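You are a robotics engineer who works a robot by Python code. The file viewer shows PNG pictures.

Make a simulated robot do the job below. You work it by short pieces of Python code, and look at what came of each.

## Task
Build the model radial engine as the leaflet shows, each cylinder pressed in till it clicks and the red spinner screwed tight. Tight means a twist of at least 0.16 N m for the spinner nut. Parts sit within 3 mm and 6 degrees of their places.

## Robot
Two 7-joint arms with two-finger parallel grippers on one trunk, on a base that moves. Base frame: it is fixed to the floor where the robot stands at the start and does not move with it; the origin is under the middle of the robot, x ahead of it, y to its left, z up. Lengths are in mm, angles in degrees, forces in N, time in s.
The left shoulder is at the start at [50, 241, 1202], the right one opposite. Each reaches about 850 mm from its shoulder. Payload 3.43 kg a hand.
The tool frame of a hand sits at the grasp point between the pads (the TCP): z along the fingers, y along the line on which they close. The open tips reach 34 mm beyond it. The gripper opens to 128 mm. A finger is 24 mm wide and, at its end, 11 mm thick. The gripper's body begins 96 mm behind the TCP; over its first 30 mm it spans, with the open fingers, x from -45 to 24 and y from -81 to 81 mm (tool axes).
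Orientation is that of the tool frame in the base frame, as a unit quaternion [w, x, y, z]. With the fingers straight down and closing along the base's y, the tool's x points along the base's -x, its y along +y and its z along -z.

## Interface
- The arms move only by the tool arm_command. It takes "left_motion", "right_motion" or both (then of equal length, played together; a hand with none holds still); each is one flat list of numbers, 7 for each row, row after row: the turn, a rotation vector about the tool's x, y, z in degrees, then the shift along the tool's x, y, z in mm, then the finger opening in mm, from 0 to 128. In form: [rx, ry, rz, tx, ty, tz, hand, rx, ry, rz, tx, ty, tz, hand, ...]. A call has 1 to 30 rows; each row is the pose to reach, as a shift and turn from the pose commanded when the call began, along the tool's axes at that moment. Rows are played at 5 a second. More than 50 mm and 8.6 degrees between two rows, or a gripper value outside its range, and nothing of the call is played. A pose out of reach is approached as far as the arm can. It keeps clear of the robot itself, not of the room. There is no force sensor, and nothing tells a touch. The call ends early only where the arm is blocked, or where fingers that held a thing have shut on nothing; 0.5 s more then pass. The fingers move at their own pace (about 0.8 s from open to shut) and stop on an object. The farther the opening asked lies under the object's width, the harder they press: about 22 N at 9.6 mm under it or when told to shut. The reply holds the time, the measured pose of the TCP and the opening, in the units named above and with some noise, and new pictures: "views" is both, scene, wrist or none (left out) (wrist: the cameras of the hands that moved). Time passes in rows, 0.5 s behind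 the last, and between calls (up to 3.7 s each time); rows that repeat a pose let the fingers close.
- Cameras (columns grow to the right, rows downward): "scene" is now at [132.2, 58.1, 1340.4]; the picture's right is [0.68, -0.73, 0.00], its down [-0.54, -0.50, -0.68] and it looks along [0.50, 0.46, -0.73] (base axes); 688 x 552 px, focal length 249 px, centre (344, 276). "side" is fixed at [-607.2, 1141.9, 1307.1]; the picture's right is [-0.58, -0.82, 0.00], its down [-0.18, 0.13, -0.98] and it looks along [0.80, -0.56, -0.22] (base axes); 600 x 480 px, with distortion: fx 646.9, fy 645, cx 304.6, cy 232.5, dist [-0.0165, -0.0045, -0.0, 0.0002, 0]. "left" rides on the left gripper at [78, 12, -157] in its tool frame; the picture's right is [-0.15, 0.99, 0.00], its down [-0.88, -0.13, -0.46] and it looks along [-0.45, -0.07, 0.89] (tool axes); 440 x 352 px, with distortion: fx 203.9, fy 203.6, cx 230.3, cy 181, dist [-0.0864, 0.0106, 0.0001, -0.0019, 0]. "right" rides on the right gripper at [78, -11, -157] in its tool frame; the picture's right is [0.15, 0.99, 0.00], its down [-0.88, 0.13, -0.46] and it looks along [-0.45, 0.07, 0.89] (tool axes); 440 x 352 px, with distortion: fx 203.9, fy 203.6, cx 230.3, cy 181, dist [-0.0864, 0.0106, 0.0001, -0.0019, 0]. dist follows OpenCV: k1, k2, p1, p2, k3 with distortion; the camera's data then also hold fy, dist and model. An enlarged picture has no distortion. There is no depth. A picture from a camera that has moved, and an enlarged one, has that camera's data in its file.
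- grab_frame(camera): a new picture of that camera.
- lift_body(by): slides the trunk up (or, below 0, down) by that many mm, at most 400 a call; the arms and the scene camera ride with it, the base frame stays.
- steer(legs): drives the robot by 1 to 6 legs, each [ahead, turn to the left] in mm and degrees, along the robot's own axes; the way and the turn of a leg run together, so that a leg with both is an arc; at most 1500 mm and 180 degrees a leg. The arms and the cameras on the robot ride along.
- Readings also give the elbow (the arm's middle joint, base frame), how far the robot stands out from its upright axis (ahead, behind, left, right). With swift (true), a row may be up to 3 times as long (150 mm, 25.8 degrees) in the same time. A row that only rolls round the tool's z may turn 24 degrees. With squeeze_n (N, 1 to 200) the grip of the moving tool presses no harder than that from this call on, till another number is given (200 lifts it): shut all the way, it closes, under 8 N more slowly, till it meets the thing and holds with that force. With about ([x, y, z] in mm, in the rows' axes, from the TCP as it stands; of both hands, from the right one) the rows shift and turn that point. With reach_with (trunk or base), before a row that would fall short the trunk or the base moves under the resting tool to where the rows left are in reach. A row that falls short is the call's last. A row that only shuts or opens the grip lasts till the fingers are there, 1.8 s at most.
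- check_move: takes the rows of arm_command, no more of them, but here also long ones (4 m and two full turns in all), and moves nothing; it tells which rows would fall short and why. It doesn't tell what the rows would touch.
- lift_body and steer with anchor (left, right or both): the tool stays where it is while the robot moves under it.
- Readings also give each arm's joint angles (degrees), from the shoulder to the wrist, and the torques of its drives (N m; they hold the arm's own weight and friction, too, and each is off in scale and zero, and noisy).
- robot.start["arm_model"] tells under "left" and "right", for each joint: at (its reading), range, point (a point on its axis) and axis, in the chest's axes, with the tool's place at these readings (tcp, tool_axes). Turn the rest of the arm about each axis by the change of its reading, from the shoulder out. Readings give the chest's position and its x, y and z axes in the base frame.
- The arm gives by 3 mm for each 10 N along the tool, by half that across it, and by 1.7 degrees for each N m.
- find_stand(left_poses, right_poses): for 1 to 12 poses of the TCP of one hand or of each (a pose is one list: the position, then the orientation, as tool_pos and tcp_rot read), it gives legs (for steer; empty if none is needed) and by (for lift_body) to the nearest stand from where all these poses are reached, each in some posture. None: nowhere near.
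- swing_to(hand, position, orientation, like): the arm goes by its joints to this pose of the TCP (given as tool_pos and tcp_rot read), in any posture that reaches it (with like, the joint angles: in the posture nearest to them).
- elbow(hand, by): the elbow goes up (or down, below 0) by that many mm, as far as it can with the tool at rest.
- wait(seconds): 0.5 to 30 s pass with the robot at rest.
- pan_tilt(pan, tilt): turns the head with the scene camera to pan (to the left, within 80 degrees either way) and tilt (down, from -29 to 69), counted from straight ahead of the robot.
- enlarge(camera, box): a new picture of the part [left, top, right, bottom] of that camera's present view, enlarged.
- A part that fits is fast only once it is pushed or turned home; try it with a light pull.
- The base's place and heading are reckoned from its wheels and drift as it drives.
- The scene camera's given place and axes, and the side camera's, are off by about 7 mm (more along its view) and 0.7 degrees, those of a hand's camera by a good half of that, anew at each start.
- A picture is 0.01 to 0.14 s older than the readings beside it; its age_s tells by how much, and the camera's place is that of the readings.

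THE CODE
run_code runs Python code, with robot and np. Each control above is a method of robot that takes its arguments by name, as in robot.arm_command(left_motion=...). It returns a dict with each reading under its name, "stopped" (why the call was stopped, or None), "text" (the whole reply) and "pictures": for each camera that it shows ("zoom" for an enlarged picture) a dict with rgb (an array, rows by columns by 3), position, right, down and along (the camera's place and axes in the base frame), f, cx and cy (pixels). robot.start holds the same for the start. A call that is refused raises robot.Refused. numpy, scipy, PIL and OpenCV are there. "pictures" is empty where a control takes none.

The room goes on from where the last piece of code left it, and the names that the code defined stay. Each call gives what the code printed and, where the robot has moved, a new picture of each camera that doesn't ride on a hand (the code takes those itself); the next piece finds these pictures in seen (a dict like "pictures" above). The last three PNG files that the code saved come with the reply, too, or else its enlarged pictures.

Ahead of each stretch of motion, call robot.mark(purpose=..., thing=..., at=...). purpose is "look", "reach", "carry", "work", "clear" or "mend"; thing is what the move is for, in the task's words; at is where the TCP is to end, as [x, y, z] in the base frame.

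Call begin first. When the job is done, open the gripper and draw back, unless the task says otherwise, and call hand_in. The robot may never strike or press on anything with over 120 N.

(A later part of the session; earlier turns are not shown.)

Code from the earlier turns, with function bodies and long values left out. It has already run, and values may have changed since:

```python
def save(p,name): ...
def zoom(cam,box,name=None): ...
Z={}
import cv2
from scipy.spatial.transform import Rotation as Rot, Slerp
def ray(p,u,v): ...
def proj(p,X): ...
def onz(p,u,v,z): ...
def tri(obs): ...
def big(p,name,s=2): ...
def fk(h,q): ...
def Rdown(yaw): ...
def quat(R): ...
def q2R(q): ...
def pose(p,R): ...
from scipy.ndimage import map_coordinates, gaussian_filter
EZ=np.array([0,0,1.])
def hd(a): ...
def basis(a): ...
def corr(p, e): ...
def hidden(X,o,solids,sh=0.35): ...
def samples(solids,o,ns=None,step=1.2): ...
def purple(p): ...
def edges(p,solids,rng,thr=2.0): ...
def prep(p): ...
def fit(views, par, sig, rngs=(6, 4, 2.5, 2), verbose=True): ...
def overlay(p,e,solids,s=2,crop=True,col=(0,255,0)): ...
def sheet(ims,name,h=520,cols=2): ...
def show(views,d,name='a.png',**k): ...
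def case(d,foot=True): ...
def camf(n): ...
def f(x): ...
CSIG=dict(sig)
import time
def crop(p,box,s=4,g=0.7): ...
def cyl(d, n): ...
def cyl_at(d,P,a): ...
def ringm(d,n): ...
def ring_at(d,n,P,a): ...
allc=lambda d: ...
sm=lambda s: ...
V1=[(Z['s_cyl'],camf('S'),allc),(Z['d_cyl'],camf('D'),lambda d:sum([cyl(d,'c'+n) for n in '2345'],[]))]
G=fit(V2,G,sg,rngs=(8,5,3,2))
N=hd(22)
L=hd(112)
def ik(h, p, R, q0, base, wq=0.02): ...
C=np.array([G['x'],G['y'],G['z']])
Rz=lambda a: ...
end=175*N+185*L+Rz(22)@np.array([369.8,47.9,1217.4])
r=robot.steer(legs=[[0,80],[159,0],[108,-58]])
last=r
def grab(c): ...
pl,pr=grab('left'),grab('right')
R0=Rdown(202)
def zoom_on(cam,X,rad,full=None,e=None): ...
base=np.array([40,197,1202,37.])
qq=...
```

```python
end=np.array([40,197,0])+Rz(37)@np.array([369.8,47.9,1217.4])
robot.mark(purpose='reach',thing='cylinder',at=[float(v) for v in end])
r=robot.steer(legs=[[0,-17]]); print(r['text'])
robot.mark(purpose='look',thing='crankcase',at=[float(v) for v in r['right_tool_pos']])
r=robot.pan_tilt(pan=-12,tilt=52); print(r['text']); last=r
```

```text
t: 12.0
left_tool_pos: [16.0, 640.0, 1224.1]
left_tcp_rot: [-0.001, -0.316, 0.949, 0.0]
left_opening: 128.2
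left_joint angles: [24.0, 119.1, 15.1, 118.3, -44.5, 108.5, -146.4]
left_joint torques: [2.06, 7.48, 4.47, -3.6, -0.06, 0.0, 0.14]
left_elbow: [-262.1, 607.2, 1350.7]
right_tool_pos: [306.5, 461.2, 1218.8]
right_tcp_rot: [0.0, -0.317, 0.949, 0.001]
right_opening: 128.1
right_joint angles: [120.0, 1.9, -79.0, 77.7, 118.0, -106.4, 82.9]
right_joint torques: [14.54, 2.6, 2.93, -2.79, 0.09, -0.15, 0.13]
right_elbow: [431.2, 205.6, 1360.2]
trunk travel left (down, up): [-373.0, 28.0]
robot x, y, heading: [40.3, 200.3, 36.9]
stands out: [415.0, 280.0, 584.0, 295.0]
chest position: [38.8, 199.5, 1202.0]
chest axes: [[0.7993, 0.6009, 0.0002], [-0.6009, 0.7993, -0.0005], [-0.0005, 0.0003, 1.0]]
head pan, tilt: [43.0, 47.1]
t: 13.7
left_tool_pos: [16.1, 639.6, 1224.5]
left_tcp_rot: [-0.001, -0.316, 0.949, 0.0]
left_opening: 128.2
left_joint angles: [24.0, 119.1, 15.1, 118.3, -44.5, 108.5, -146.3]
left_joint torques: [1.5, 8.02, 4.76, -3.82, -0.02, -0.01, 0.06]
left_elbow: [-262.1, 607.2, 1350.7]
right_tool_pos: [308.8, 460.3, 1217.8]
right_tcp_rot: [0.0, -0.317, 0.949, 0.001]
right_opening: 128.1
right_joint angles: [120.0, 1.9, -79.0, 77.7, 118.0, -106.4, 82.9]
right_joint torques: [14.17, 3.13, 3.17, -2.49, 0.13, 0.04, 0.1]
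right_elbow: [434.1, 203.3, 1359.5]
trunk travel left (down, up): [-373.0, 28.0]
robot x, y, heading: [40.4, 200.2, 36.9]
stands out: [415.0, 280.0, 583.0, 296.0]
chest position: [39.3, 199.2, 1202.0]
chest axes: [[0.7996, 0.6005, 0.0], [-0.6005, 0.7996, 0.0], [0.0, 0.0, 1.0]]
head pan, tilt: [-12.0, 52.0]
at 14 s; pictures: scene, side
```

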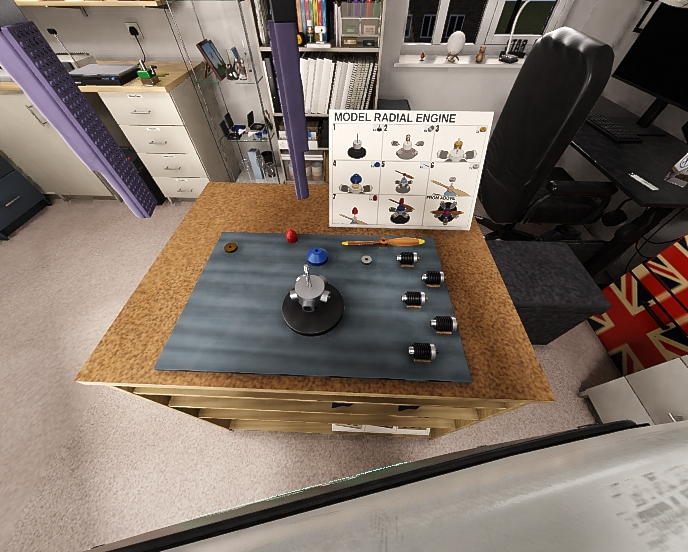

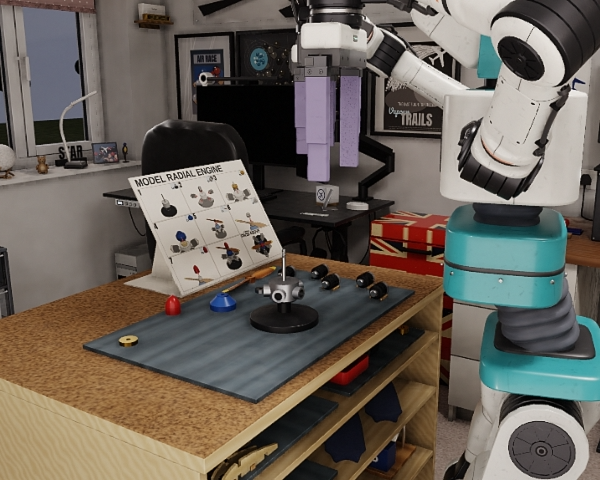

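```python
np.set_printoptions(precision=2,suppress=True,linewidth=160)
for i in range(3):
    r=robot.grab_frame(camera='right'); print(r['text'].replace('\n',' | ')[:300],r['pictures']['right']['position'],r['pictures']['right']['along']*100)
_corr0=corr
def corr(p,e):
    q=_corr0(p,e[:6])
    if len(e)>6:   # a further shift and turn of the camera in the base frame: dx,dy,dz, turn about z round the robot
        Rr=Rz(e[9]); c=np.array([40,200,0.]); q['position']=Rr@(q['position']-c)+c+np.array(e[6:9])
        for k in ('right','down','along'): q[k]=Rr@q[k]
    return q
def camf(n,st=None):
    if st is None: return lambda d:[d.get(n+str(i),0.) for i in range(6)]
    return lambda d:[d.get(n+str(i),0.) for i in range(6)]+[d.get(st+c,0.) for c in 'xyza']
# the hand cameras' nominal mounts, from the start readings
MT={}
for h in ('left','right'):
    sgn=1 if h=='left' else -1
    p=Z[h+'0']; Rt=q2R(robot.start[h+'_tcp_rot']); M=np.stack([p['right'],p['down'],p['along']],1)
    print(h,(Rt.T@M).T*100,Rt.T@(p['position']-robot.start[h+'_tool_pos']))
    p=grab(h); Rt=q2R(last[h+'_tcp_rot']); M=np.stack([p['right'],p['down'],p['along']],1)
    print(h,(Rt.T@M).T*100,Rt.T@(p['position']-last[h+'_tool_pos']))
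pr=grab('right'); pl=grab('left'); ps=grab('scene'); big(pr,'a.png')
Rt=q2R(last['right_tcp_rot']); T=np.array(last['right_tool_pos'])
f1=zoom('right',[130,125,203,183]); f2=zoom('right',[262,143,335,201])
for f,s in ((f1,-1),(f2,1)):
    print(proj(f,[T+Rt@[x,64*s,34] for x in (12,-12)]))
sheet([crop(f1,[120,60,320,260],3),crop(f2,[120,60,320,260],3)],'b.png',h=600)
```

```text
taken [ 251.3  404.4 1375.5] [ 32.09  32.38 -89.  ]
taken [ 251.3  404.4 1375.5] [ 32.09  32.38 -89.  ]
taken [ 251.3  404.4 1375.5] [ 32.09  32.38 -89.  ]
left [[-14.62  98.93  -0.01]
 [-88.01 -13.01 -45.67]
 [-45.18  -6.66  88.96]] [  76.9   11.5 -155.8]
left [[-14.45  98.94   0.18]
 [-87.91 -12.75 -45.95]
 [-45.44  -6.79  88.81]] [  77.08   11.01 -156.85]
right [[ 14.57  98.94   0.  ]
 [-88.14  12.98 -45.41]
 [-44.93   6.61  89.09]] [  77.68  -10.6  -159.56]
right [[ 14.54  98.94   0.22]
 [-88.09  13.05 -45.51]
 [-45.05   6.42  89.04]] [  79.45   -9.82 -157.77]
[[220.42 127.14]
 [220.17 258.53]]
[[180.6  124.62]
 [143.43 244.85]]
at 14 s; pictures: a.png, b.png
```

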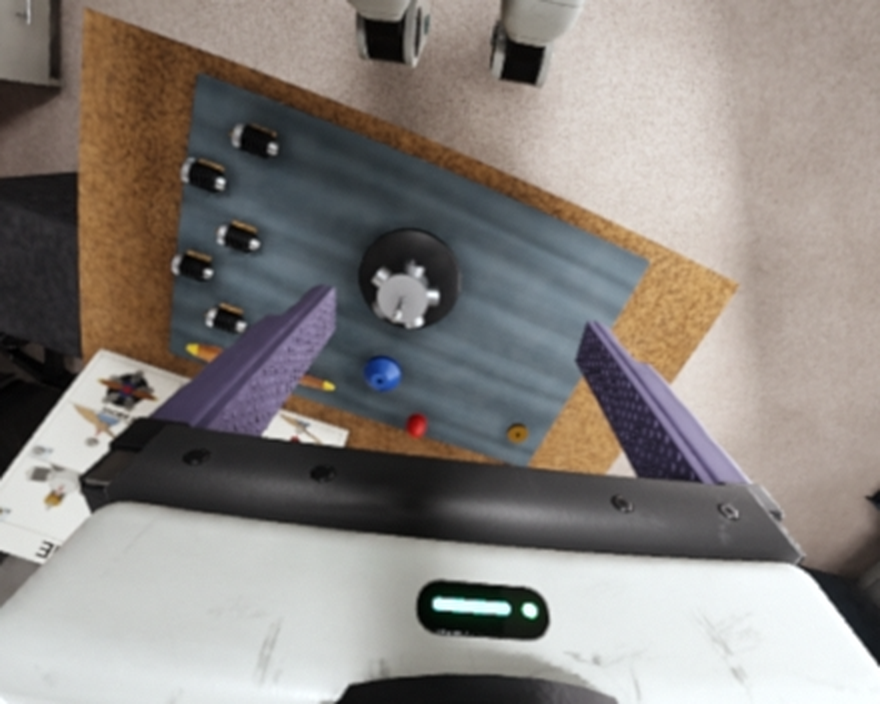

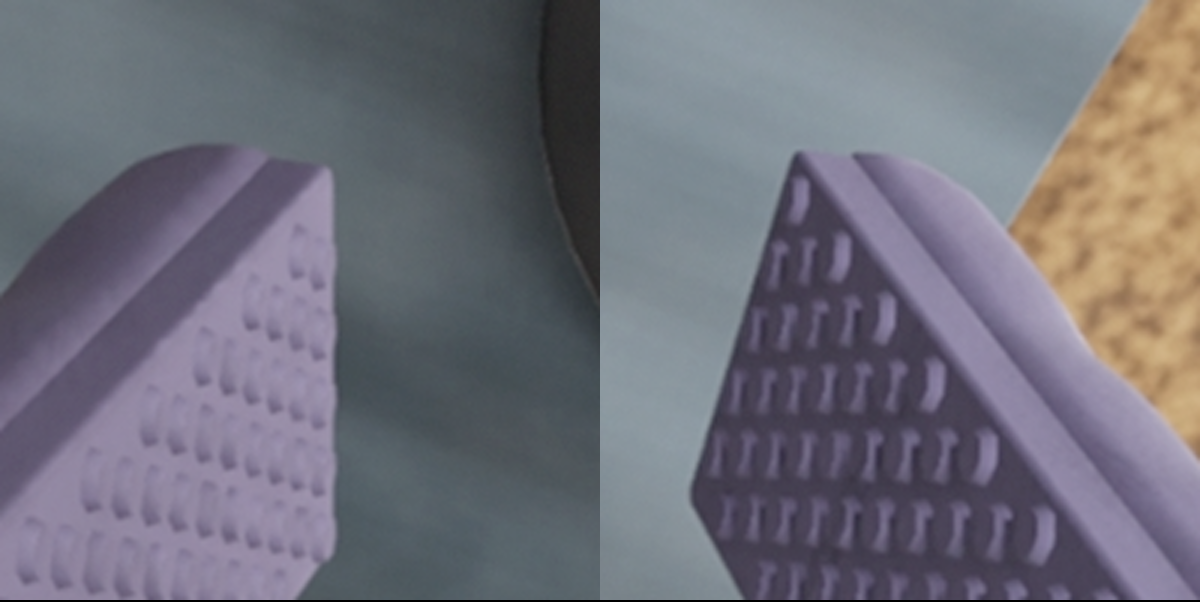

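```python
def cr(a,b): return np.array([a[1]*b[2]-a[2]*b[1],a[2]*b[0]-a[0]*b[2],a[0]*b[1]-a[1]*b[0]])
def basis(a):
    u=cr(a,[0.13,0.21,0.97] if abs(a[2])<0.8 else [1,0,0]);u/=np.sqrt(u@u);return u,cr(a,u)
class Tr(dict):
    def __init__(s,d): super().__init__(d); s.used=set()
    def __getitem__(s,k): s.used.add(k); return dict.__getitem__(s,k)
    def get(s,k,v=None): s.used.add(k); return dict.get(s,k,v)
def fit(views,par,sig,rngs=(6,4,2.5,2),verbose=True,extra=None,its=3,w0=1.0):
    keys=list(sig); x=np.array([par.get(k,0.) for k in keys],float); sg=np.array([sig[k] if np.isscalar(sig[k]) else sig[k][1] for k in keys],float)
    mu=np.array([par.get(k,0.) if np.isscalar(sig[k]) else sig[k][0] for k in keys],float)
    for v in views: prep(v[0])
    def P(x): d=dict(par); d.update(zip(keys,map(float,x))); return d
    for rng in rngs:
        d=P(x); blocks=[]
        for p,cf,mf in views:
            t=Tr(d); e=edges(corr(p,cf(t)),mf(t),rng)
            if len(e['idx'])<3: continue
            def res(d):
                q=corr(p,cf(d)); X=samples(mf(d),q['position'],e['ns'])[0][e['idx']]
                return ((proj(q,X)-e['pt'])*e['n']).sum(1)
            r0=res(d); J=np.zeros((len(r0),len(keys)))
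            for i,k in enumerate(keys):
                if k in t.used: d2=dict(d); d2[k]+=0.01; J[:,i]=(res(d2)-r0)/0.01
            bad=np.abs(J).max(1)>1e3; J[bad]=0
            blocks.append((r0,J,e['w']))
        if extra:
            re=extra(d); Je=np.zeros((len(re),len(keys))); t=Tr(d); extra(t)
            for i,k in enumerate(keys):
                if k in t.used: d2=dict(d); d2[k]+=0.01; Je[:,i]=(extra(d2)-re)/0.01
        dx=np.zeros(len(keys))
        for it in range(10):
            c=max(rng/4,rng*0.7**it)
            A=np.diag(1/sg**2); b=-(x-mu)/sg**2
            if extra: A=A+Je.T@Je; b=b-Je.T@re
            for r0,J,w in blocks:
                W=(w*w0)**2/(1+((r0+J@dx)/c)**2); A=A+J.T@(J*W[:,None]); b=b-J.T@(W*r0)
            dx=np.linalg.solve(A,b)
        x=x+dx
    cov=np.linalg.inv(A); sd=np.sqrt(np.diag(cov)); fit.cov=cov; fit.keys=keys
    fit.med=[(len(r0),round(float(np.median(abs(r0+J@dx))),2)) for r0,J,w in blocks]
    if verbose:
        print('median px',fit.med)
        print(', '.join('%s=%.2f(%.2f)'%(k,v,e) for k,v,e in zip(keys,x,sd) if not k.startswith('_')))
    return P(x)
def mount(h):
    s=1 if h=='left' else -1
    M=np.array([[-14.6*s,98.93,0],[-88.04,-12.99*s,-45.6],[-45.11,-6.66*s,89.0]]).T/100; U,_,Vt=np.linalg.svd(M)
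    return np.array([77.9,11.5*s,-157.2]),U@Vt
MT={h:mount(h) for h in ('left','right')}
def tool_of(p,h):
    M=np.stack([p['right'],p['down'],p['along']],1); U,_,Vt=np.linalg.svd(M); R=U@Vt@MT[h][1].T
    return p['position']-R@MT[h][0],R
fing={'right':[(f1,12,-1,230.3,115.5),(f1,-12,-1,231,246.5),(f2,12,1,185.5,109.7),(f2,-12,1,149.4,225)]}
def fing_res(d,h='right'):
    o=[]
    for f,x,s,u,v in fing[h]:
        T,R=tool_of(f,h); q=corr(f,camf(h[0].upper())(d))
        o+=list((proj(q,T+R@[np.sign(x)*d['fw'],s*d['fy'],d['fz']])[0]-[u,v])/0.7)
    return np.array(o)
Z['n_s_case']=zoom('scene',[275,258,352,342]); Z['n_s_cyl']=zoom('scene',[385,243,470,370]); Z['n_s_ring']=zoom('scene',[218,215,333,280]); Z['n_s_wp']=zoom('scene',[335,225,430,275])
Z['n_r_case']=zoom('right',[172,108,238,170]); Z['n_r_cyl']=zoom('right',[78,55,148,172]); Z['n_r_ring']=zoom('right',[175,172,270,228])
for n,p,u,v,X in (('S',ps,311,286,C),('S',ps,230.5,245.5,[G['gx'],G['gy'],838.5]),('S',ps,408.5,348.5,[G['c5x'],G['c5y'],846.3]),('R',pr,200.5,149,C),('R',pr,258.7,217,[G['gx'],G['gy'],838.5])):
    print(n,onz(corr(p,camf(n)(G)),u,v,X[2])-X)
VN=[(Z['n_s_case'],camf('S'),case),(Z['n_s_cyl'],camf('S'),allc),(Z['n_s_ring'],camf('S'),sm('gbn')),(Z['n_s_wp'],camf('S'),sm('wp')),(Z['n_r_case'],camf('R'),case),(Z['n_r_cyl'],camf('R'),allc),(Z['n_r_ring'],camf('R'),sm('gbn'))]
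show(VN,G,'a.png',h=380,cols=3)
```

```text
S [-7.61  2.21  0.  ]
S [-9.99  8.12  0.  ]
S [-1.46  4.69  0.  ]
R [-9.01  1.81  0.  ]
R [-15.1    3.02   0.  ]
at 14 s; pictures: a.png
```

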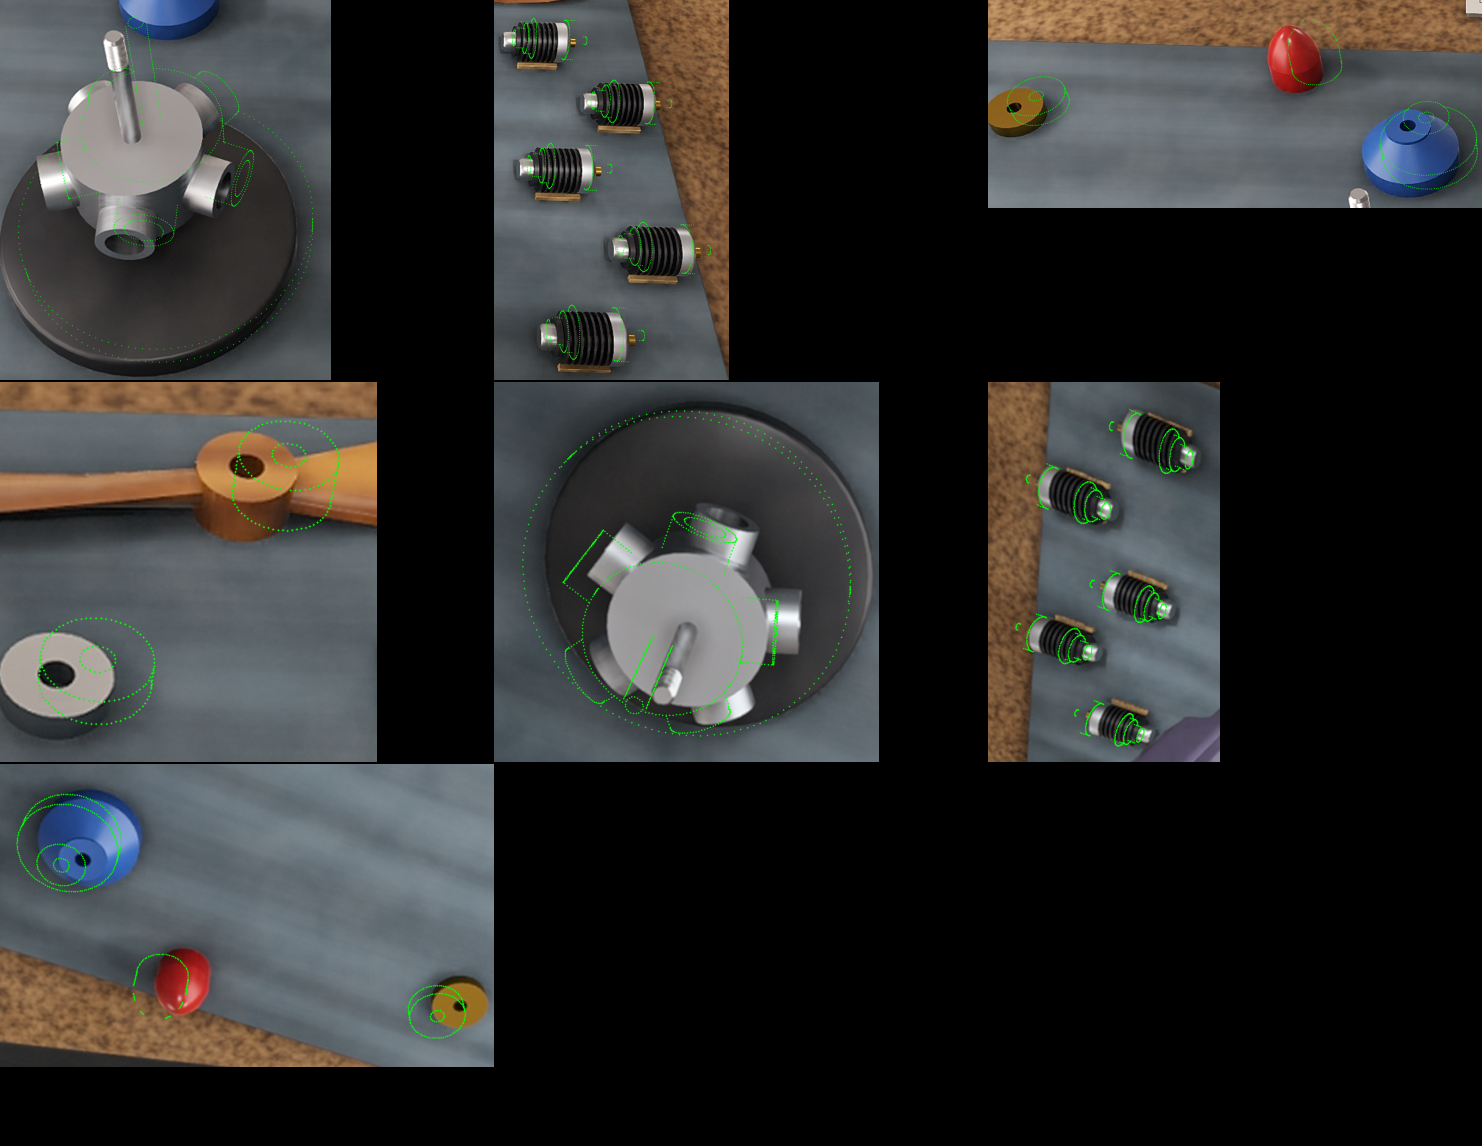

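```python
def edges(p,solids,rng,thr=2.0,coarse=0):
    X,T,ids,ns=samples(solids,p['position'])
    uv=proj(p,X); t=proj(p,X+0.05*T)-uv; t/=np.linalg.norm(t,axis=1)[:,None]+1e-12; n=np.stack([-t[:,1],t[:,0]],1)
    H,W=p['rgb'].shape[:2]
    ok=(uv[:,0]>3)&(uv[:,0]<W-4)&(uv[:,1]>3)&(uv[:,1]<H-4)&(X[:,2]<5000)
    ok[ok]=~hidden(X[ok],p['position'],solids)
    coarse=coarse or edges.coarse
    if coarse and ok.sum()>5:
        g=gaussian_filter(p['_g'],(1.5,1.5,0)); gy,gx=np.gradient(g,axis=(0,1)); i=np.where(ok)[0][::2]; best=(-1,0,0)
        for du in range(-coarse,coarse+1,2):
            for dv in range(-coarse,coarse+1,2):
                ui=np.clip((uv[i]+[du,dv]).round().astype(int),0,[W-1,H-1])
                a=gx[ui[:,1],ui[:,0]];b=gy[ui[:,1],ui[:,0]]
                sc=np.clip(np.linalg.norm(a*n[i,:1]+b*n[i,1:],axis=1)-np.linalg.norm(a*t[i,:1]+b*t[i,1:],axis=1),0,8).sum()
                if sc>best[0]: best=(sc,du,dv)
        uv=uv+best[1:]; edges.log.append(best[1:])
    ui=np.clip(np.nan_to_num(uv).round().astype(int),0,[W-1,H-1])
    ok&=p['_m'][ui[:,1],ui[:,0]]==0
    idx=np.where(ok)[0]; s=np.arange(-rng-1,rng+1.01,0.25)
    P=uv[idx][:,None,:]+n[idx][:,None,:]*s[None,:,None]
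    prof=sum(np.stack([map_coordinates(p['_g'][...,c],[P[...,1]+k*t[idx,1:2],P[...,0]+k*t[idx,0:1]],order=1,mode='nearest') for c in range(3)],2) for k in (-1,0,1))/3
    g=np.linalg.norm(prof[:,4:]-prof[:,:-4],axis=2); s2=s[2:-2]
    j=(g*np.exp(-0.5*(s2/(1.2*rng))**2)*((g>=np.roll(g,1,1))&(g>=np.roll(g,-1,1)))).argmax(1); a=np.arange(len(idx)); gm=g[a,j]
    good=(j>0)&(j<len(s2)-1)&(gm>thr); j=np.clip(j,1,len(s2)-2)
    den=g[a,j-1]-2*g[a,j]+g[a,j+1]; off=s2[j]+0.25*np.clip(0.5*(g[a,j-1]-g[a,j+1])/np.where(abs(den)<1e-9,-1e-9,den),-.5,.5)
    idx2=idx[good]
    return dict(idx=idx2,ns=ns,pt=uv[idx2]+n[idx2]*off[good][:,None],n=n[idx2],w=np.minimum(gm[good]/14,1),vis=idx,uv=uv)
edges.coarse=0; edges.log=[]
def cfit(views,par,sig,coarse=40,rng=6,**k):
    edges.coarse=coarse; edges.log=[]
    try: d=fit(views,par,sig,rngs=(rng,),verbose=False,**k)
    finally: edges.coarse=0
    print('coarse shifts',edges.log); return d
def purple(p):
    im=gaussian_filter(p['rgb'].astype(float),(1.2,1.2,0))+2
    m=(im[...,2]>im[...,1]*1.14)&(im[...,0]>im[...,1]*1.02)&(im[...,2]>im[...,0]*1.02)&(im[...,2]>30)
    m=cv2.morphologyEx(m.astype(np.uint8),cv2.MORPH_OPEN,np.ones((7,7),np.uint8))
    return cv2.morphologyEx(m,cv2.MORPH_CLOSE,np.ones((9,9),np.uint8))
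G0=dict(G); G=dict(G0)
OBJ=['']+['c'+n for n in '12345']+list('gbwpn')
def shift_all(d,dx,dy,da):
    d=dict(d)
    for o in OBJ:
        X=Rz(da)@(np.array([d[o+'x']-40,d[o+'y']-200,0]))+[40+dx,200+dy,0]; d[o+'x'],d[o+'y']=X[:2]
    for k in ['yaw']+['c'+n+'a' for n in '12345']: d[k]+=da
    return d
G=shift_all(G,-3,-2,1.0); G.update(ux=-3,uy=-2,ua=1.0,vx=0,vy=0,va=0,fw=12,fy=64.3,fz=34)
VO=[(Z['s_case'],camf('S','u'),case),(Z['d_case'],camf('D','u'),case),(Z['l_case'],camf('L','u'),case),(Z['r_case'],camf('R','u'),case),
    (Z['s_cyl'],camf('S','u'),allc),(Z['d_cyl'],camf('D','u'),V1[1][2]),(Z['s_parts'],camf('S','u'),sm('gbn')),(Z['s_prop'],camf('S','u'),sm('wp')),(Z['d_ring'],camf('D','u'),sm('g')),(Z['d_blue'],camf('D','u'),sm('bn')),(Z['d_prop'],camf('D','u'),sm('p')),(Z['r_ring'],camf('R','u'),sm('gbn')),(Z['l_ring'],camf('L','u'),sm('g'))]
VM=[(Z['m_r_case'],camf('R','v'),case),(Z['m_r_cyl'],camf('R','v'),allc),(Z['m_r_ring'],camf('R','v'),sm('g')),(Z['m_r_wp'],camf('R','v'),sm('wp')),(Z['m_l_case'],camf('L','v'),case),(Z['m_s_case'],camf('S','v'),case),(Z['m_s_ring'],camf('S','v'),sm('gn'))]
SIG=dict(CSIG); SIG.update({s+c:(0,v) for s in 'uv' for c,v in zip('xyza',(8,8,0.3,1.5))}); SIG.update(fw=(12,0.3),fy=(64.3,0.4),fz=(34,0.5))
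SIG.update({o+c:10 for o in OBJ for c in 'xy'}); SIG.update(z=10,zm=10,yaw=3); SIG.update({'c'+n+c:5 for n in '12345' for c in 'za'})
t0=time.time()
G1=cfit(VO+VM+VN,G,SIG,coarse=24,extra=fing_res,w0=0.5)
DIM={k:1 for k in 'R sl sr dz Rb rb ri Hm fh fr kr0 kr1 kl1 kr2 kl2 kr3 kl3 kr4 kl5 gh gr gi wh wr wi ph pr pi bh1 br bh br2 bi nh1 nr nr2 nr3 nr4'.split()}
G1=fit(VO+VM+VN,G1,{**SIG,**DIM},rngs=(6,4,3,2,2),extra=fing_res,w0=0.5); print(time.time()-t0)
show(VN+VM[:2],G1,'a.png',h=380,cols=3)
```

```text
coarse shifts [(0, 0), (0, 0), (0, 0), (0, 0), (0, 0), (0, 0), (0, 0), (0, 0), (0, 0), (0, 0), (0, 0), (0, -2), (0, 2), (8, -2), (2, 0), (6, -2), (8, 0), (2, -4), (-10, 2), (-8, 0), (-2, 6), (0, 4), (0, 2), (0, 4), (2, -4), (0, 0), (0, -2)]
median px [(827, 0.18), (887, 0.22), (857, 0.28), (816, 0.32), (1187, 0.17), (920, 0.36), (560, 0.16), (280, 0.11), (171, 0.22), (376, 0.18), (139, 0.21), (429, 0.29), (167, 0.24), (764, 0.31), (971, 0.43), (166, 0.38), (279, 0.23), (677, 0.27), (878, 0.25), (266, 0.26), (814, 0.24), (1115, 0.23), (574, 0.18), (281, 0.13), (927, 0.28), (1026, 0.4), (579, 0.22)]
S0=0.97(0.15), S1=3.21(0.47), S2=9.03(0.64), S3=0.33(0.02), S4=-0.31(0.02), S5=-0.36(0.02), D0=1.17(1.23), D1=2.68(1.22), D2=-2.02(1.63), D3=-0.64(0.03), D4=0.06(0.04), D5=0.32(0.03), L0=1.46(0.61), L1=4.59(0.73), L2=-2.74(0.69), L3=0.25(0.07), L4=0.09(0.03), L5=0.07(0.02), R0=0.58(0.10), R1=0.06(0.24), R2=-4.52(0.75), R3=-0.45(0.03), R4=-0.17(0.02), R5=0.22(0.02), ux=-5.66(0.19), uy=-2.57(0.36), uz=0.07(0.12), ua=0.85(0.02), vx=0.77(0.14), vy=0.24(0.15), vz=-0.46(0.16), va=-0.22(0.02), fw=11.91(0.08), fy=64.58(0.22), fz=34.14(0.48), x=410.59(0.42), y=465.95(0.29), c1x=626.05(0.75), c1y=339.99(0.26), c2x=590.78(0.66), c2y=265.13(0.23), c3x=512.11(0.55), c3y=291.30(0.20), c4x=476.87(0.49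), c4y=216.45(0.20), c5x=398.16(0.39), c5y=242.60(0.16), gx=478.78(0.60), gy=766.00(0.70), bx=549.20(0.64), by=532.75(0.39), wx=595.48(0.69), wy=411.15(0.27), px=675.36(0.80), py=393.02(0.28), nx=582.06(0.71), ny=632.88(0.52), z=914.61(1.20), zm=829.97(1.30), yaw=-84.84(0.05), c1z=845.59(1.31), c1a=-66.89(0.35), c2z=845.58(1.29), c2a=-67.02(0.24), c3z=845.56(1.28), c3a=-66.99(0.26), c4z=845.45(1.28), c4a=-67.02(0.21), c5z=845.47(1.28), c5a=-66.81(0.20), R=29.97(0.05), sl=64.87(0.14), sr=3.97(0.03), dz=19.96(0.07), Rb=41.01(0.06), rb=12.50(0.03), ri=8.17(0.05), Hm=85.16(0.17), fh=12.22(0.17), fr=69.47(0.10), kr0=6.57(0.08), kr1=7.95(0.09), kl1=9.03(0.09), kr2=12.31(0.08), kl2=14.88(0.08), kr3=16.21(0.06), kl3=40.88(0.10), kr4=15.90(0.06), kl5=58.14(0.14), gh=7.95(0.09), gr=16.85(0.05), gi=4.16(0.10), wh=7.88(0.17), wr=13.55(0.06), wi=4.19(0.13), ph=13.90(0.13), pr=12.52(0.07), pi=4.24(0.12), bh1=11.86(0.10), br=28.00(0.06), bh=29.87(0.10), br2=13.04(0.08), bi=4.33(0.12), nh1=16.41(0.51), nr=15.66(0.07), nr2=13.43(0.28), nr3=9.38(0.43), nr4=4.73(0.59)
20.567734718322754
at 14 s; pictures: a.png
```

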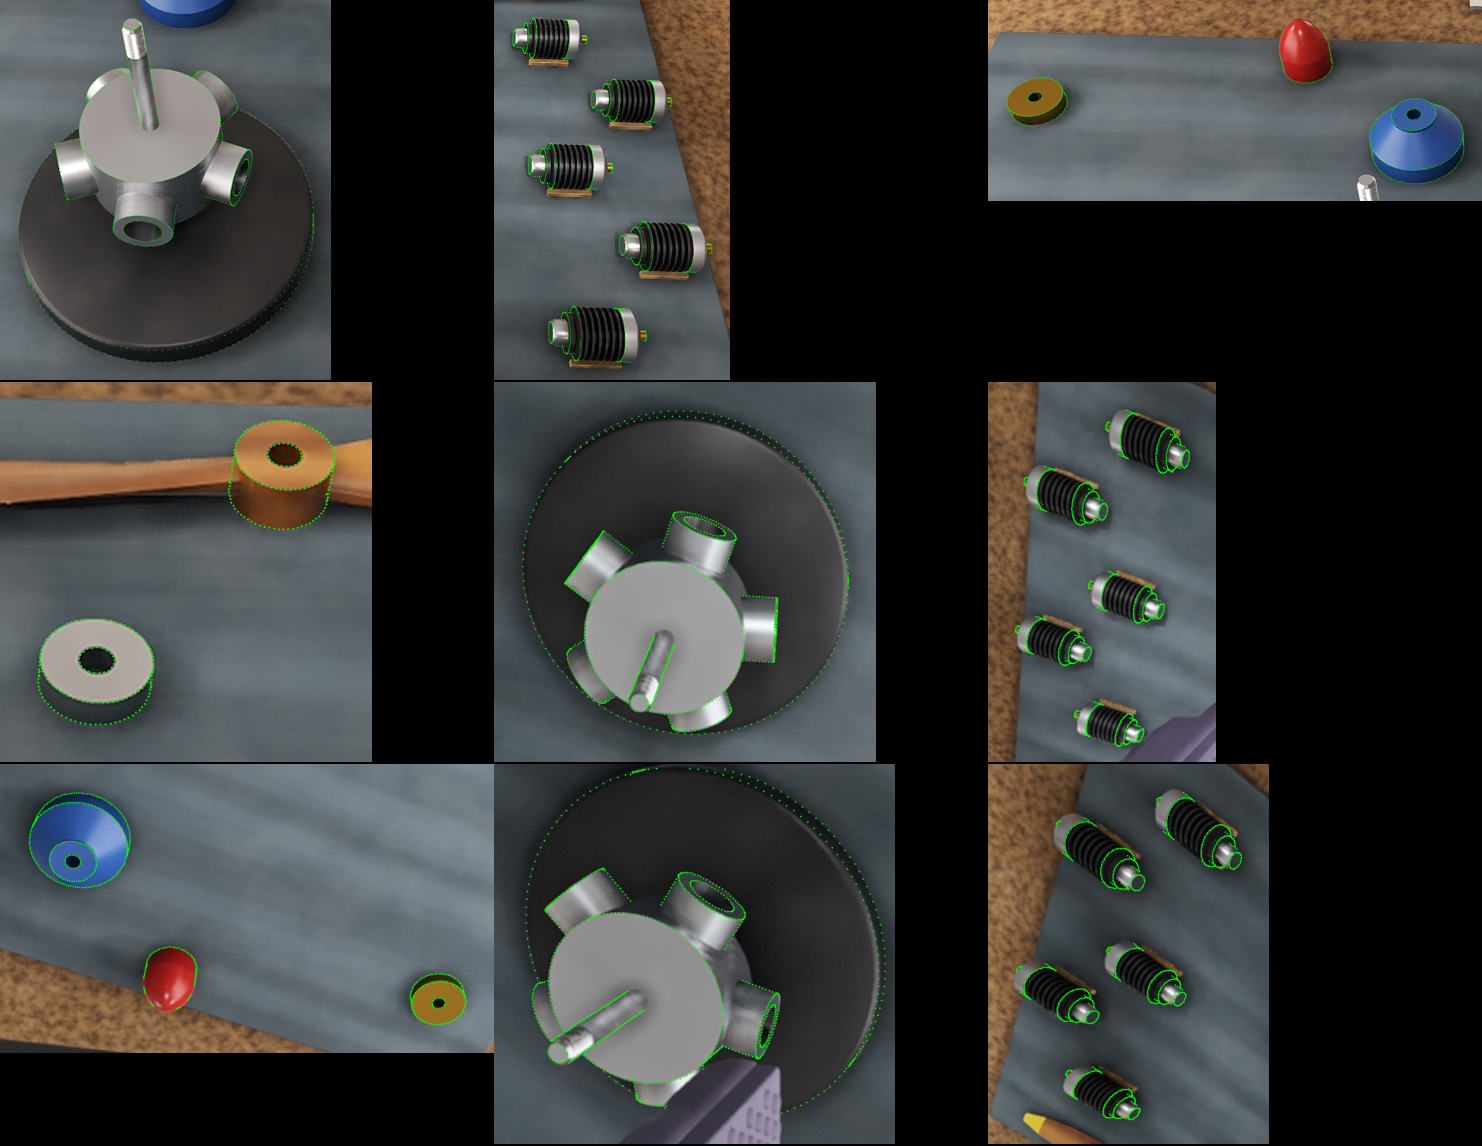

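```python
G=G1
CMD={}; OPEN={'left':128.,'right':128.}; LOG=[]
def now(h): return tool_of(grab(h),h)
def yaw_of(R): return np.degrees(np.arctan2(R[1,0],R[0,0]))
def tilt_of(R): return np.degrees(Rot.from_matrix(R@Rdown(yaw_of(R)).T).as_rotvec())
for h in ('left','right'): CMD[h]=now(h); print(h,CMD[h][0],yaw_of(CMD[h][1]),tilt_of(CMD[h][1]))
def curve(pts,blend=40):
    pts=[np.array(p,float) for p in pts]; out=[pts[0]]
    for i in range(1,len(pts)-1):
        a,b,c=pts[i-1:i+2]; la,lc=np.linalg.norm(a-b),np.linalg.norm(c-b)
        bl=blend[i-1] if not np.isscalar(blend) else blend
        A=b+(a-b)/la*min(bl,la*(0.7 if i==1 else 0.5)); Cc=b+(c-b)/lc*min(bl,lc*(0.7 if i==len(pts)-2 else 0.5))
        out+=[(1-t)**2*A+2*t*(1-t)*b+t*t*Cc for t in np.linspace(0,1,16)]
    out=np.array(out+[pts[-1]]); s=np.r_[0,np.cumsum(np.linalg.norm(np.diff(out,axis=0),axis=1)+1e-9)]
    u=np.linspace(0,s[-1],400); return np.stack([np.interp(u,s,out[:,k]) for k in range(3)],1),u
def plan(h,pts,R1=None,turn=None,opening=None,v=40,vend=None,vstart=None,blend=40,lead=0,tail=0,olead=0,otail=None,w=8.0,slow=25):
    # a flowing path through pts; the turn runs from lead mm after the start to tail mm before the end
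    p0,R0=CMD[h]; R1=R0 if R1 is None else R1; o0=OPEN[h]; o1=o0 if opening is None else opening
    P,u=curve([p0]+list(pts),blend); Lg=u[-1]; otail=tail if otail is None else otail
    f=np.clip((u-lead)/max(Lg-lead-tail,1e-9),0,1); fo=np.clip((u-olead)/max(Lg-olead-otail,1e-9),0,1)
    if turn is None: turn=0
    rest=Rot.from_matrix(R1@(Rz(turn)@R0).T).as_rotvec(); ang=abs(turn)+np.degrees(np.linalg.norm(rest))
    vend=vend or min(v,8); vstart=vstart or min(v,10)
    vm=np.minimum(v,np.minimum(np.sqrt(vstart**2+2*11*u),np.sqrt(vend**2+2*9*np.maximum(Lg-u,0))))
    dt=np.maximum(np.diff(u)/vm[1:],np.diff(f)*ang/w); t=np.r_[0,np.cumsum(dt+1e-12)]; n=int(np.ceil(t[-1]-1e-6)); tt=np.linspace(0,t[-1],max(n,1)+1)[1:]
    out=[]
    for x in tt:
        ff=np.interp(x,t,f); out.append((np.array([np.interp(x,t,P[:,k]) for k in range(3)]),Rot.from_rotvec(rest*ff).as_matrix()@Rz(turn*ff)@R0,o0+(o1-o0)*np.interp(x,t,fo)))
    return out
def rows_of(h,seq):
    p0,R0=CMD[h]; rows=[]
    for p,R,o in seq: rows+=list(np.degrees(Rot.from_matrix(R0.T@R).as_rotvec()))+list(R0.T@(p-p0))+[o]
    return [round(float(x),3) for x in rows]
def state(h,r):
    p,R=now(h)
    print('%s t=%.1f at %s yaw %.2f | off %s turn %s | open %.1f | q %s | tq %s | chest z %.1f'%(h,r['t'],p,yaw_of(R),p-CMD[h][0],np.degrees(Rot.from_matrix(R@CMD[h][1].T).as_rotvec()),r[h+'_opening'],np.round(r[h+'_joint angles']).astype(int),np.array(r[h+'_joint torques']),r['chest position'][2]))
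    LOG.append((h,r,p,R)); return p,R
def play(h,seq,quiet=False,**kw):
    global last
    for i in range(0,len(seq),30):
        part=seq[i:i+30]
        r=robot.arm_command(**{h+'_motion':rows_of(h,part)},**kw); last=r
        CMD[h]=(part[-1][0].copy(),part[-1][1].copy()); OPEN[h]=part[-1][2]
        extra=[l for l in r['text'].split('\n') if l.split(':')[0] not in r]
        if extra: print('NOTE',extra)
        if r['stopped']:
            print('STOPPED',r['stopped']); state(h,r); CMD[h]=now(h); raise RuntimeError('stopped')
    if not quiet: state(h,r)
    return r
def check(h,seq):
    s=seq if len(seq)<=30 else [seq[int(i)] for i in np.linspace(0,len(seq)-1,30)]
    print(len(seq),'rows:',robot.check_move(**{h+'_motion':rows_of(h,s)})['text'])
def mark(purpose,thing,at): robot.mark(purpose=purpose,thing=thing,at=[round(float(x),1) for x in at])
def cyl_grasp(n):
    a=G['yaw']+18; return np.array([G['c'+n+'x'],G['c'+n+'y'],G['zm']+16])+hd(a)*31+EZ*26,Rdown(a)
g,Rg=cyl_grasp('5')
seq=plan('right',[g+EZ*130,g+EZ*55],Rg,opening=58,blend=70,tail=20); check('right',seq)
```

```text
left [  17.66  639.86 1224.45] -143.07846611141213 [-0.02 -0.14 -0.  ]
right [ 306.72  460.32 1218.29] -143.09360397990383 [-0.02 -0.01  0.  ]
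13 rows: every row is in reach
at 14 s; pictures: scene, side
```

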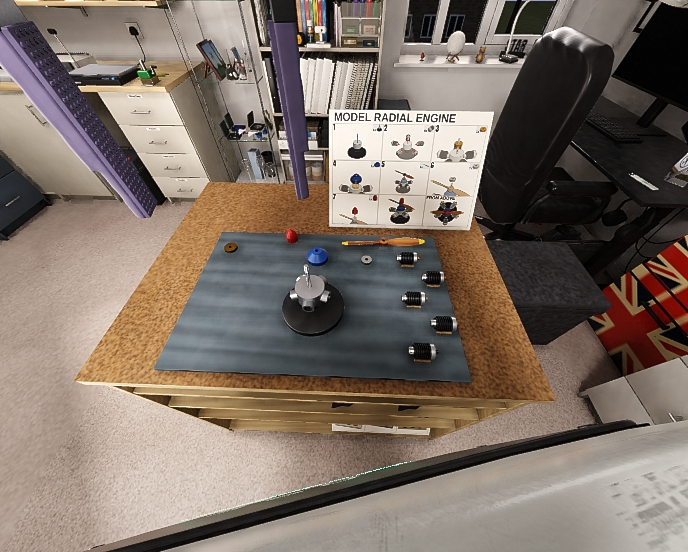

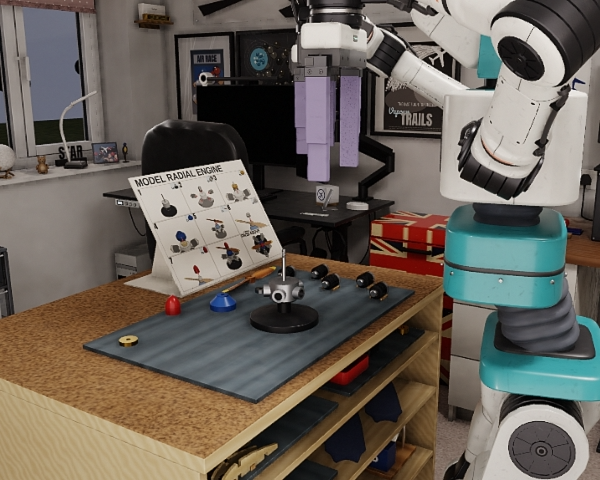

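```python
mark('reach','cylinder',g)
r=play('right',seq)
pr=grab('right'); big(pr,'b.png')
Z['h5']=zoom_on('right',g-EZ*26,42,pr)
VH=[(Z['h5'],camf('R'),lambda d:cyl(d,'c5'))]
show(VH,G,'a.png')
```

```text
right t=16.8 at [410.2  212.21 925.76] yaw -66.56 | off [-0.15 -1.88 -1.2 ] turn [-0.18  0.09  0.28] | open 57.6 | q [ 84  60 -94 137  82 -86   1] | tq [9.42 0.64 2.46 1.01 0.03 0.13 0.1 ] | chest z 1201.9
at 17 s; pictures: scene, side, b.png, a.png
```

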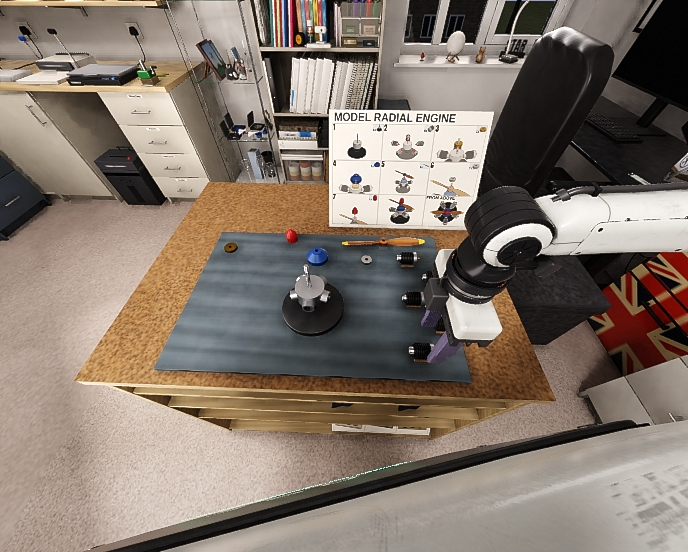

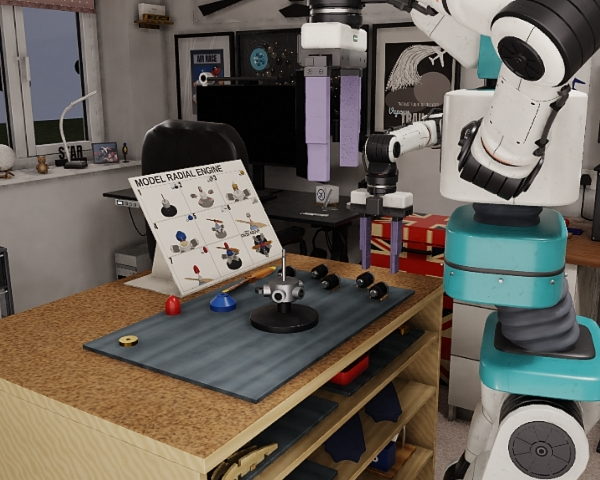

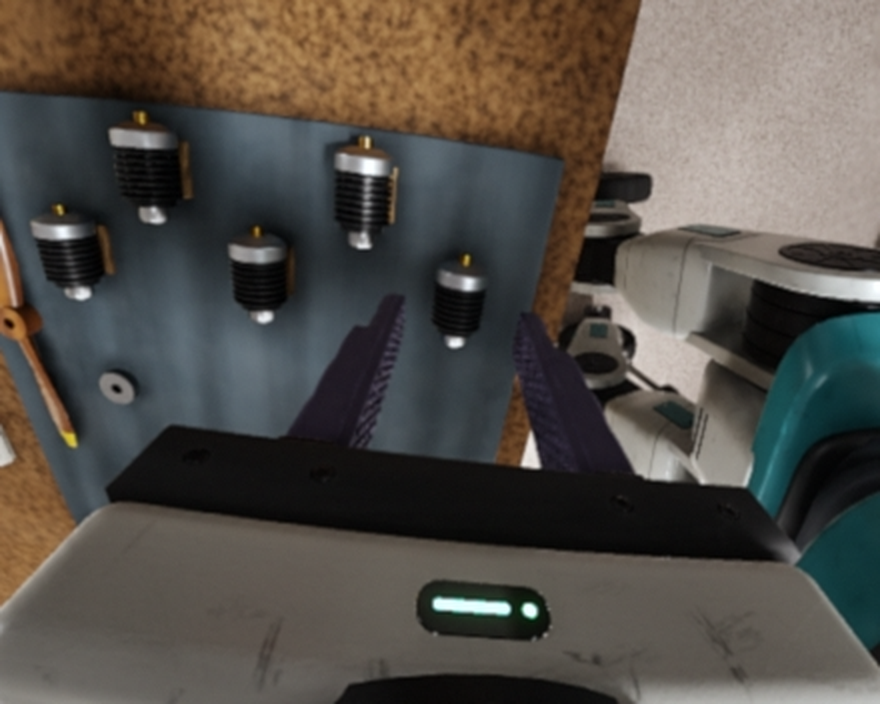

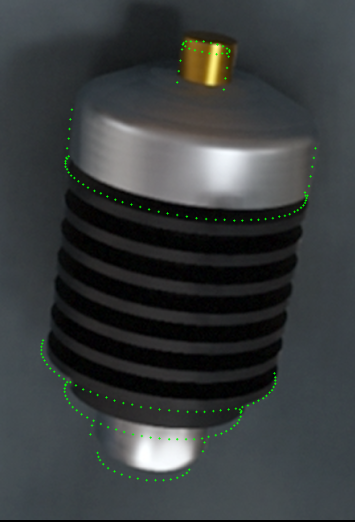

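```python
print(now('right')[0],CMD['right'][0])
pr=grab('right')
for n in '12345':
    Z['h'+n]=zoom_on('right',cyl_grasp(n)[0]-EZ*26,42,pr)
Z['hw']=zoom_on('right',[G['wx'],G['wy'],835],30,pr)
def cyl_at(d,P,a):
    S=[(P,a,d['kl0'],d['kr0'],d['kr1'],'0o'),(P+a*d['kl0'],a,d['kl1']-d['kl0'],d['kr1'],d['kr1'],'so'),
       (P+a*d['kl1'],a,d['kl2']-d['kl1']-2,d['kr2'],d['kr2'],'0so'),(P+a*(d['kl2']-2),a,d['kl3']-d['kl2']+2,11,11,'o'),(P+a*d['kl2'],a,d['kl3']-d['kl2']-2,d['kr3'],d['kr3'],'0o'),
       (P+a*d['kl3'],a,d['kl4']-d['kl3'],d['kr4'],d['kr4'],'0so'),(P+a*d['kl4'],a,4,d['kr4'],9,'o'),(P+a*(d['kl4']+5),a,d['kl5']-d['kl4']-5,d['kr5'],d['kr5'],'1so')]
    return S
G.update(kl0=2.5,kr5=3)
VH=[(Z['h'+n],camf('R','_h1'),(lambda n:lambda d:cyl(d,'c'+n))(n)) for n in '12345']+[(Z['hw'],camf('R','_h1'),sm('w'))]
SIG.update({'_h1'+c:(0,v) for c,v in zip('xyza',(.4,.4,.4,.01))}); DIM.update(kl0=1,kr5=.5)
G1=cfit(VO+VM+VN+VH,G,SIG,coarse=14,extra=fing_res,w0=0.5)
G1=fit(VO+VM+VN+VH,G1,{**SIG,**DIM},rngs=(5,3,2,2),extra=fing_res,w0=0.5); print([round(G1['_h1'+c],2) for c in 'xyza'])
show(VH,G1,'a.png',h=450,cols=3)
```

```text
[410.2  212.21 925.76] [410.36 214.09 926.97]
coarse shifts [(0, 0), (0, 0), (0, 0), (0, 0), (0, 0), (0, 0), (0, 0), (0, 0), (0, 0), (0, 0), (-2, 0), (0, 0), (0, 2), (0, 0), (0, 0), (0, 0), (0, 0), (0, 0), (0, 0), (0, 0), (0, 0), (0, 0), (0, 0), (0, 0), (0, 0), (0, 0), (0, 0), (4, -2), (4, -2), (4, -4), (4, -4), (4, -6), (8, -4)]
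median px [(827, 0.2), (881, 0.24), (857, 0.28), (821, 0.31), (1130, 0.2), (922, 0.3), (558, 0.22), (280, 0.16), (170, 0.2), (376, 0.23), (140, 0.2), (433, 0.3), (167, 0.23), (762, 0.32), (968, 0.42), (167, 0.38), (279, 0.25), (676, 0.28), (874, 0.29), (265, 0.22), (814, 0.23), (1101, 0.23), (574, 0.17), (280, 0.15), (925, 0.28), (1026, 0.39), (579, 0.22), (191, 0.28), (195, 0.23), (177, 0.22), (191, 0.31), (183, 0.3), (138, 0.22)]
S0=1.10(0.15), S1=4.01(0.40), S2=9.62(0.49), S3=0.35(0.02), S4=-0.30(0.02), S5=-0.34(0.02), D0=-1.16(0.95), D1=5.01(0.94), D2=-2.54(0.98), D3=-0.60(0.03), D4=0.13(0.04), D5=0.38(0.02), L0=2.02(0.40), L1=4.20(0.72), L2=-1.98(0.58), L3=0.24(0.07), L4=0.07(0.03), L5=0.11(0.02), R0=0.62(0.09), R1=0.05(0.24), R2=-3.82(0.59), R3=-0.43(0.03), R4=-0.19(0.02), R5=0.26(0.02), ux=-5.71(0.16), uy=-3.22(0.20), uz=0.04(0.12), ua=0.89(0.01), vx=0.76(0.14), vy=0.29(0.14), vz=-0.49(0.16), va=-0.21(0.02), fw=11.88(0.07), fy=64.38(0.15), fz=34.19(0.47), x=410.98(0.21), y=466.07(0.18), c1x=626.32(0.37), c1y=339.82(0.23), c2x=591.11(0.34), c2y=264.92(0.20), c3x=512.52(0.28), c3y=291.10(0.18), c4x=477.28(0.26), c4y=216.14(0.17), c5x=398.65(0.20), c5y=242.31(0.14), gx=479.20(0.34), gy=766.35(0.39), bx=549.66(0.32), by=532.83(0.25), wx=595.70(0.33), wy=411.04(0.22), px=675.86(0.41), py=392.90(0.24), nx=582.53(0.37), ny=633.05(0.32), z=913.14(0.75), zm=828.70(0.79), yaw=-84.86(0.05), c1z=844.49(0.79), c1a=-66.90(0.20), c2z=844.24(0.78), c2a=-66.83(0.17), c3z=844.05(0.78), c3a=-66.79(0.17), c4z=843.86(0.78), c4a=-66.89(0.15), c5z=843.67(0.77), c5a=-66.94(0.15), R=30.01(0.03), sl=64.95(0.12), sr=3.97(0.03), dz=19.99(0.07), Rb=41.06(0.04), rb=12.52(0.03), ri=8.17(0.05), Hm=85.23(0.13), fh=12.16(0.17), fr=69.58(0.06), kr0=6.56(0.07), kr1=7.96(0.08), kl1=9.06(0.07), kr2=12.33(0.06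), kl2=14.97(0.06), kr3=16.04(0.05), kl3=40.94(0.07), kr4=15.97(0.04), kl5=58.19(0.09), gh=7.93(0.09), gr=16.87(0.04), gi=4.15(0.11), wh=8.07(0.14), wr=13.52(0.04), wi=4.28(0.07), ph=13.92(0.12), pr=12.54(0.06), pi=4.24(0.12), bh1=11.80(0.10), br=28.05(0.05), bh=29.82(0.10), br2=13.06(0.08), bi=4.34(0.13), nh1=16.54(0.51), nr=15.71(0.07), nr2=13.35(0.28), nr3=9.28(0.43), nr4=4.87(0.58), kl0=2.50(1.00), kr5=3.35(0.08)
[0.58, 0.45, 0.49, -0.01]
at 17 s; pictures: a.png
```

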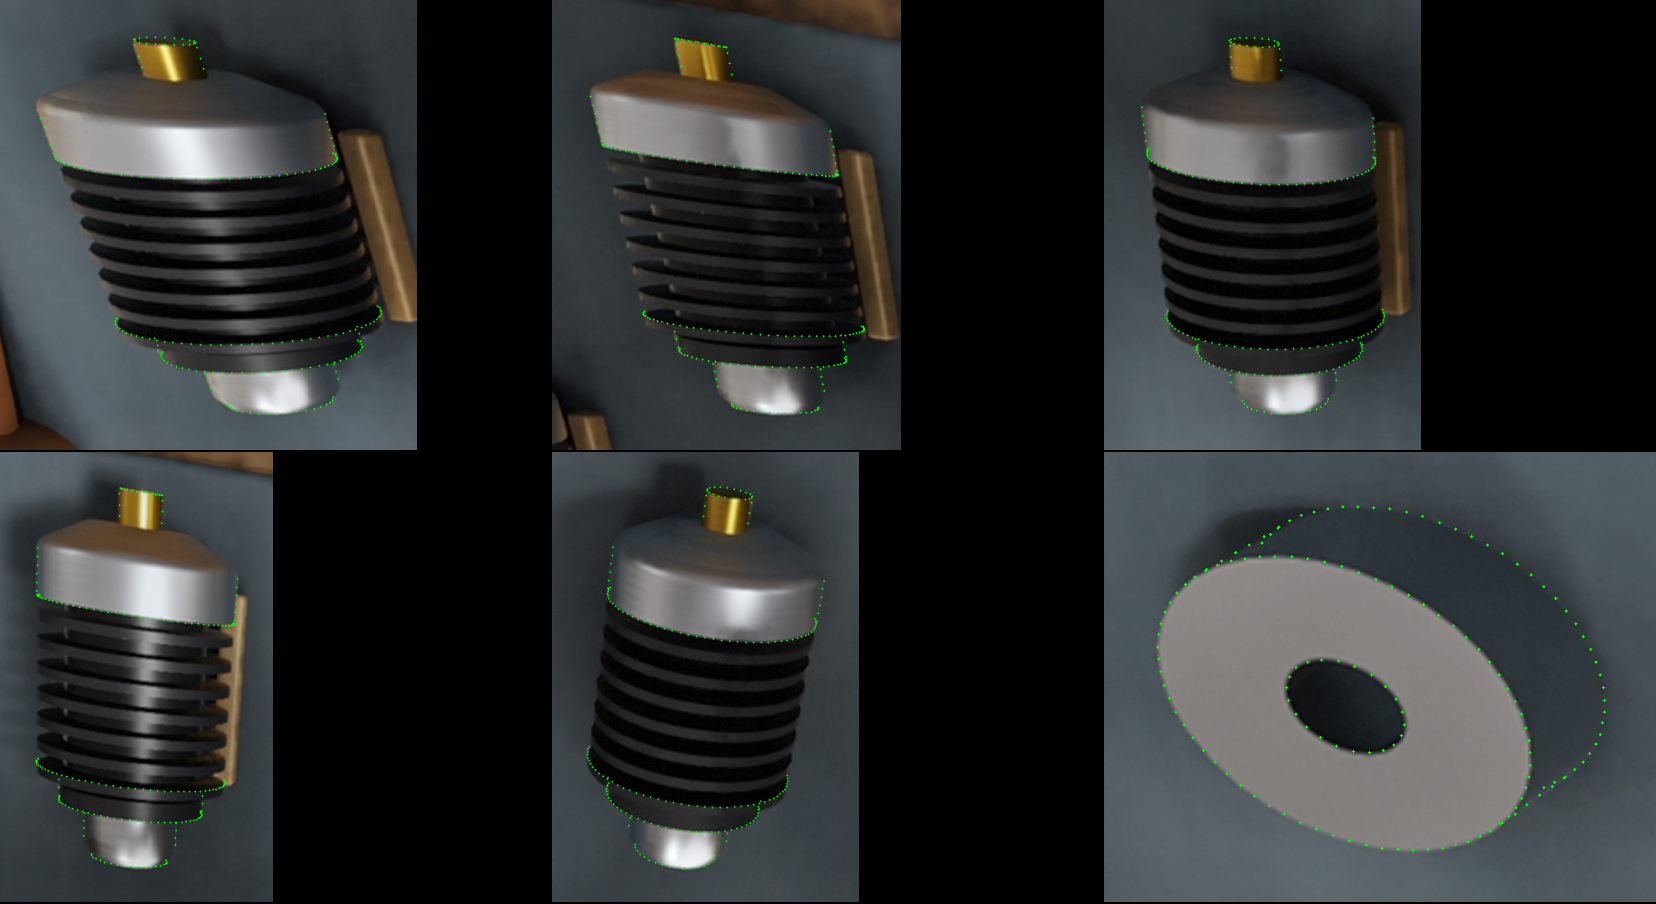

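```python
G=G1
def state(h,r):
    p,R=now(h)
    print('%s t=%.1f at %s yaw %.2f | off %s (read %s) turn %s | open %.1f | q %s | tq %s | chest %s'%(h,r['t'],p,yaw_of(R),p-CMD[h][0],r[h+'_tool_pos']-CMD[h][0],np.degrees(Rot.from_matrix(R@CMD[h][1].T).as_rotvec()),r[h+'_opening'],np.round(r[h+'_joint angles']).astype(int),np.array(r[h+'_joint torques']),np.array(r['chest position'])))
    LOG.append((h,r,p,R)); return p,R
state('right',last)
g,Rg=cyl_grasp('5'); g=g+[0,0.8,1.5]
seq=plan('right',[g],Rg,opening=48,v=25); seq.append((g,Rg,0.))
mark('reach','cylinder',g)
r=play('right',seq)
Z['g5']=zoom_on('right',g-EZ*26,42); Z['g5d']=zoom('side',[330,240,430,320]); Z['g5s']=zoom_on('scene',g-EZ*26,45)
VG=[(Z['g5'],camf('R'),lambda d:cyl(d,'c5')),(Z['g5d'],camf('D','u'),lambda d:cyl(d,'c5')),(Z['g5s'],camf('S'),lambda d:cyl(d,'c5'))]
show(VG,G,'a.png',cols=3,h=450)
```

```text
right t=16.8 at [410.2  212.21 925.76] yaw -66.56 | off [-0.15 -1.88 -1.2 ] (read [-0.66 -1.29 -0.47]) turn [-0.18  0.09  0.28] | open 57.6 | q [ 84  60 -94 137  82 -86   1] | tq [9.42 0.64 2.46 1.01 0.03 0.13 0.1 ] | chest [  39.2  199.2 1201.9]
right t=18.8 at [410.98 213.15 871.04] yaw -66.64 | off [ 0.15 -1.46 -1.16] (read [-0.13  0.59 -2.3 ]) turn [ 0.11 -0.12  0.22] | open 30.8 | q [ 77  59 -98 135  71 -81   1] | tq [10.39  0.49  2.52  2.45  0.2   0.04  0.09] | chest [  39.3  199.2 1201.9]
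at 19 s; pictures: scene, side, a.png
```

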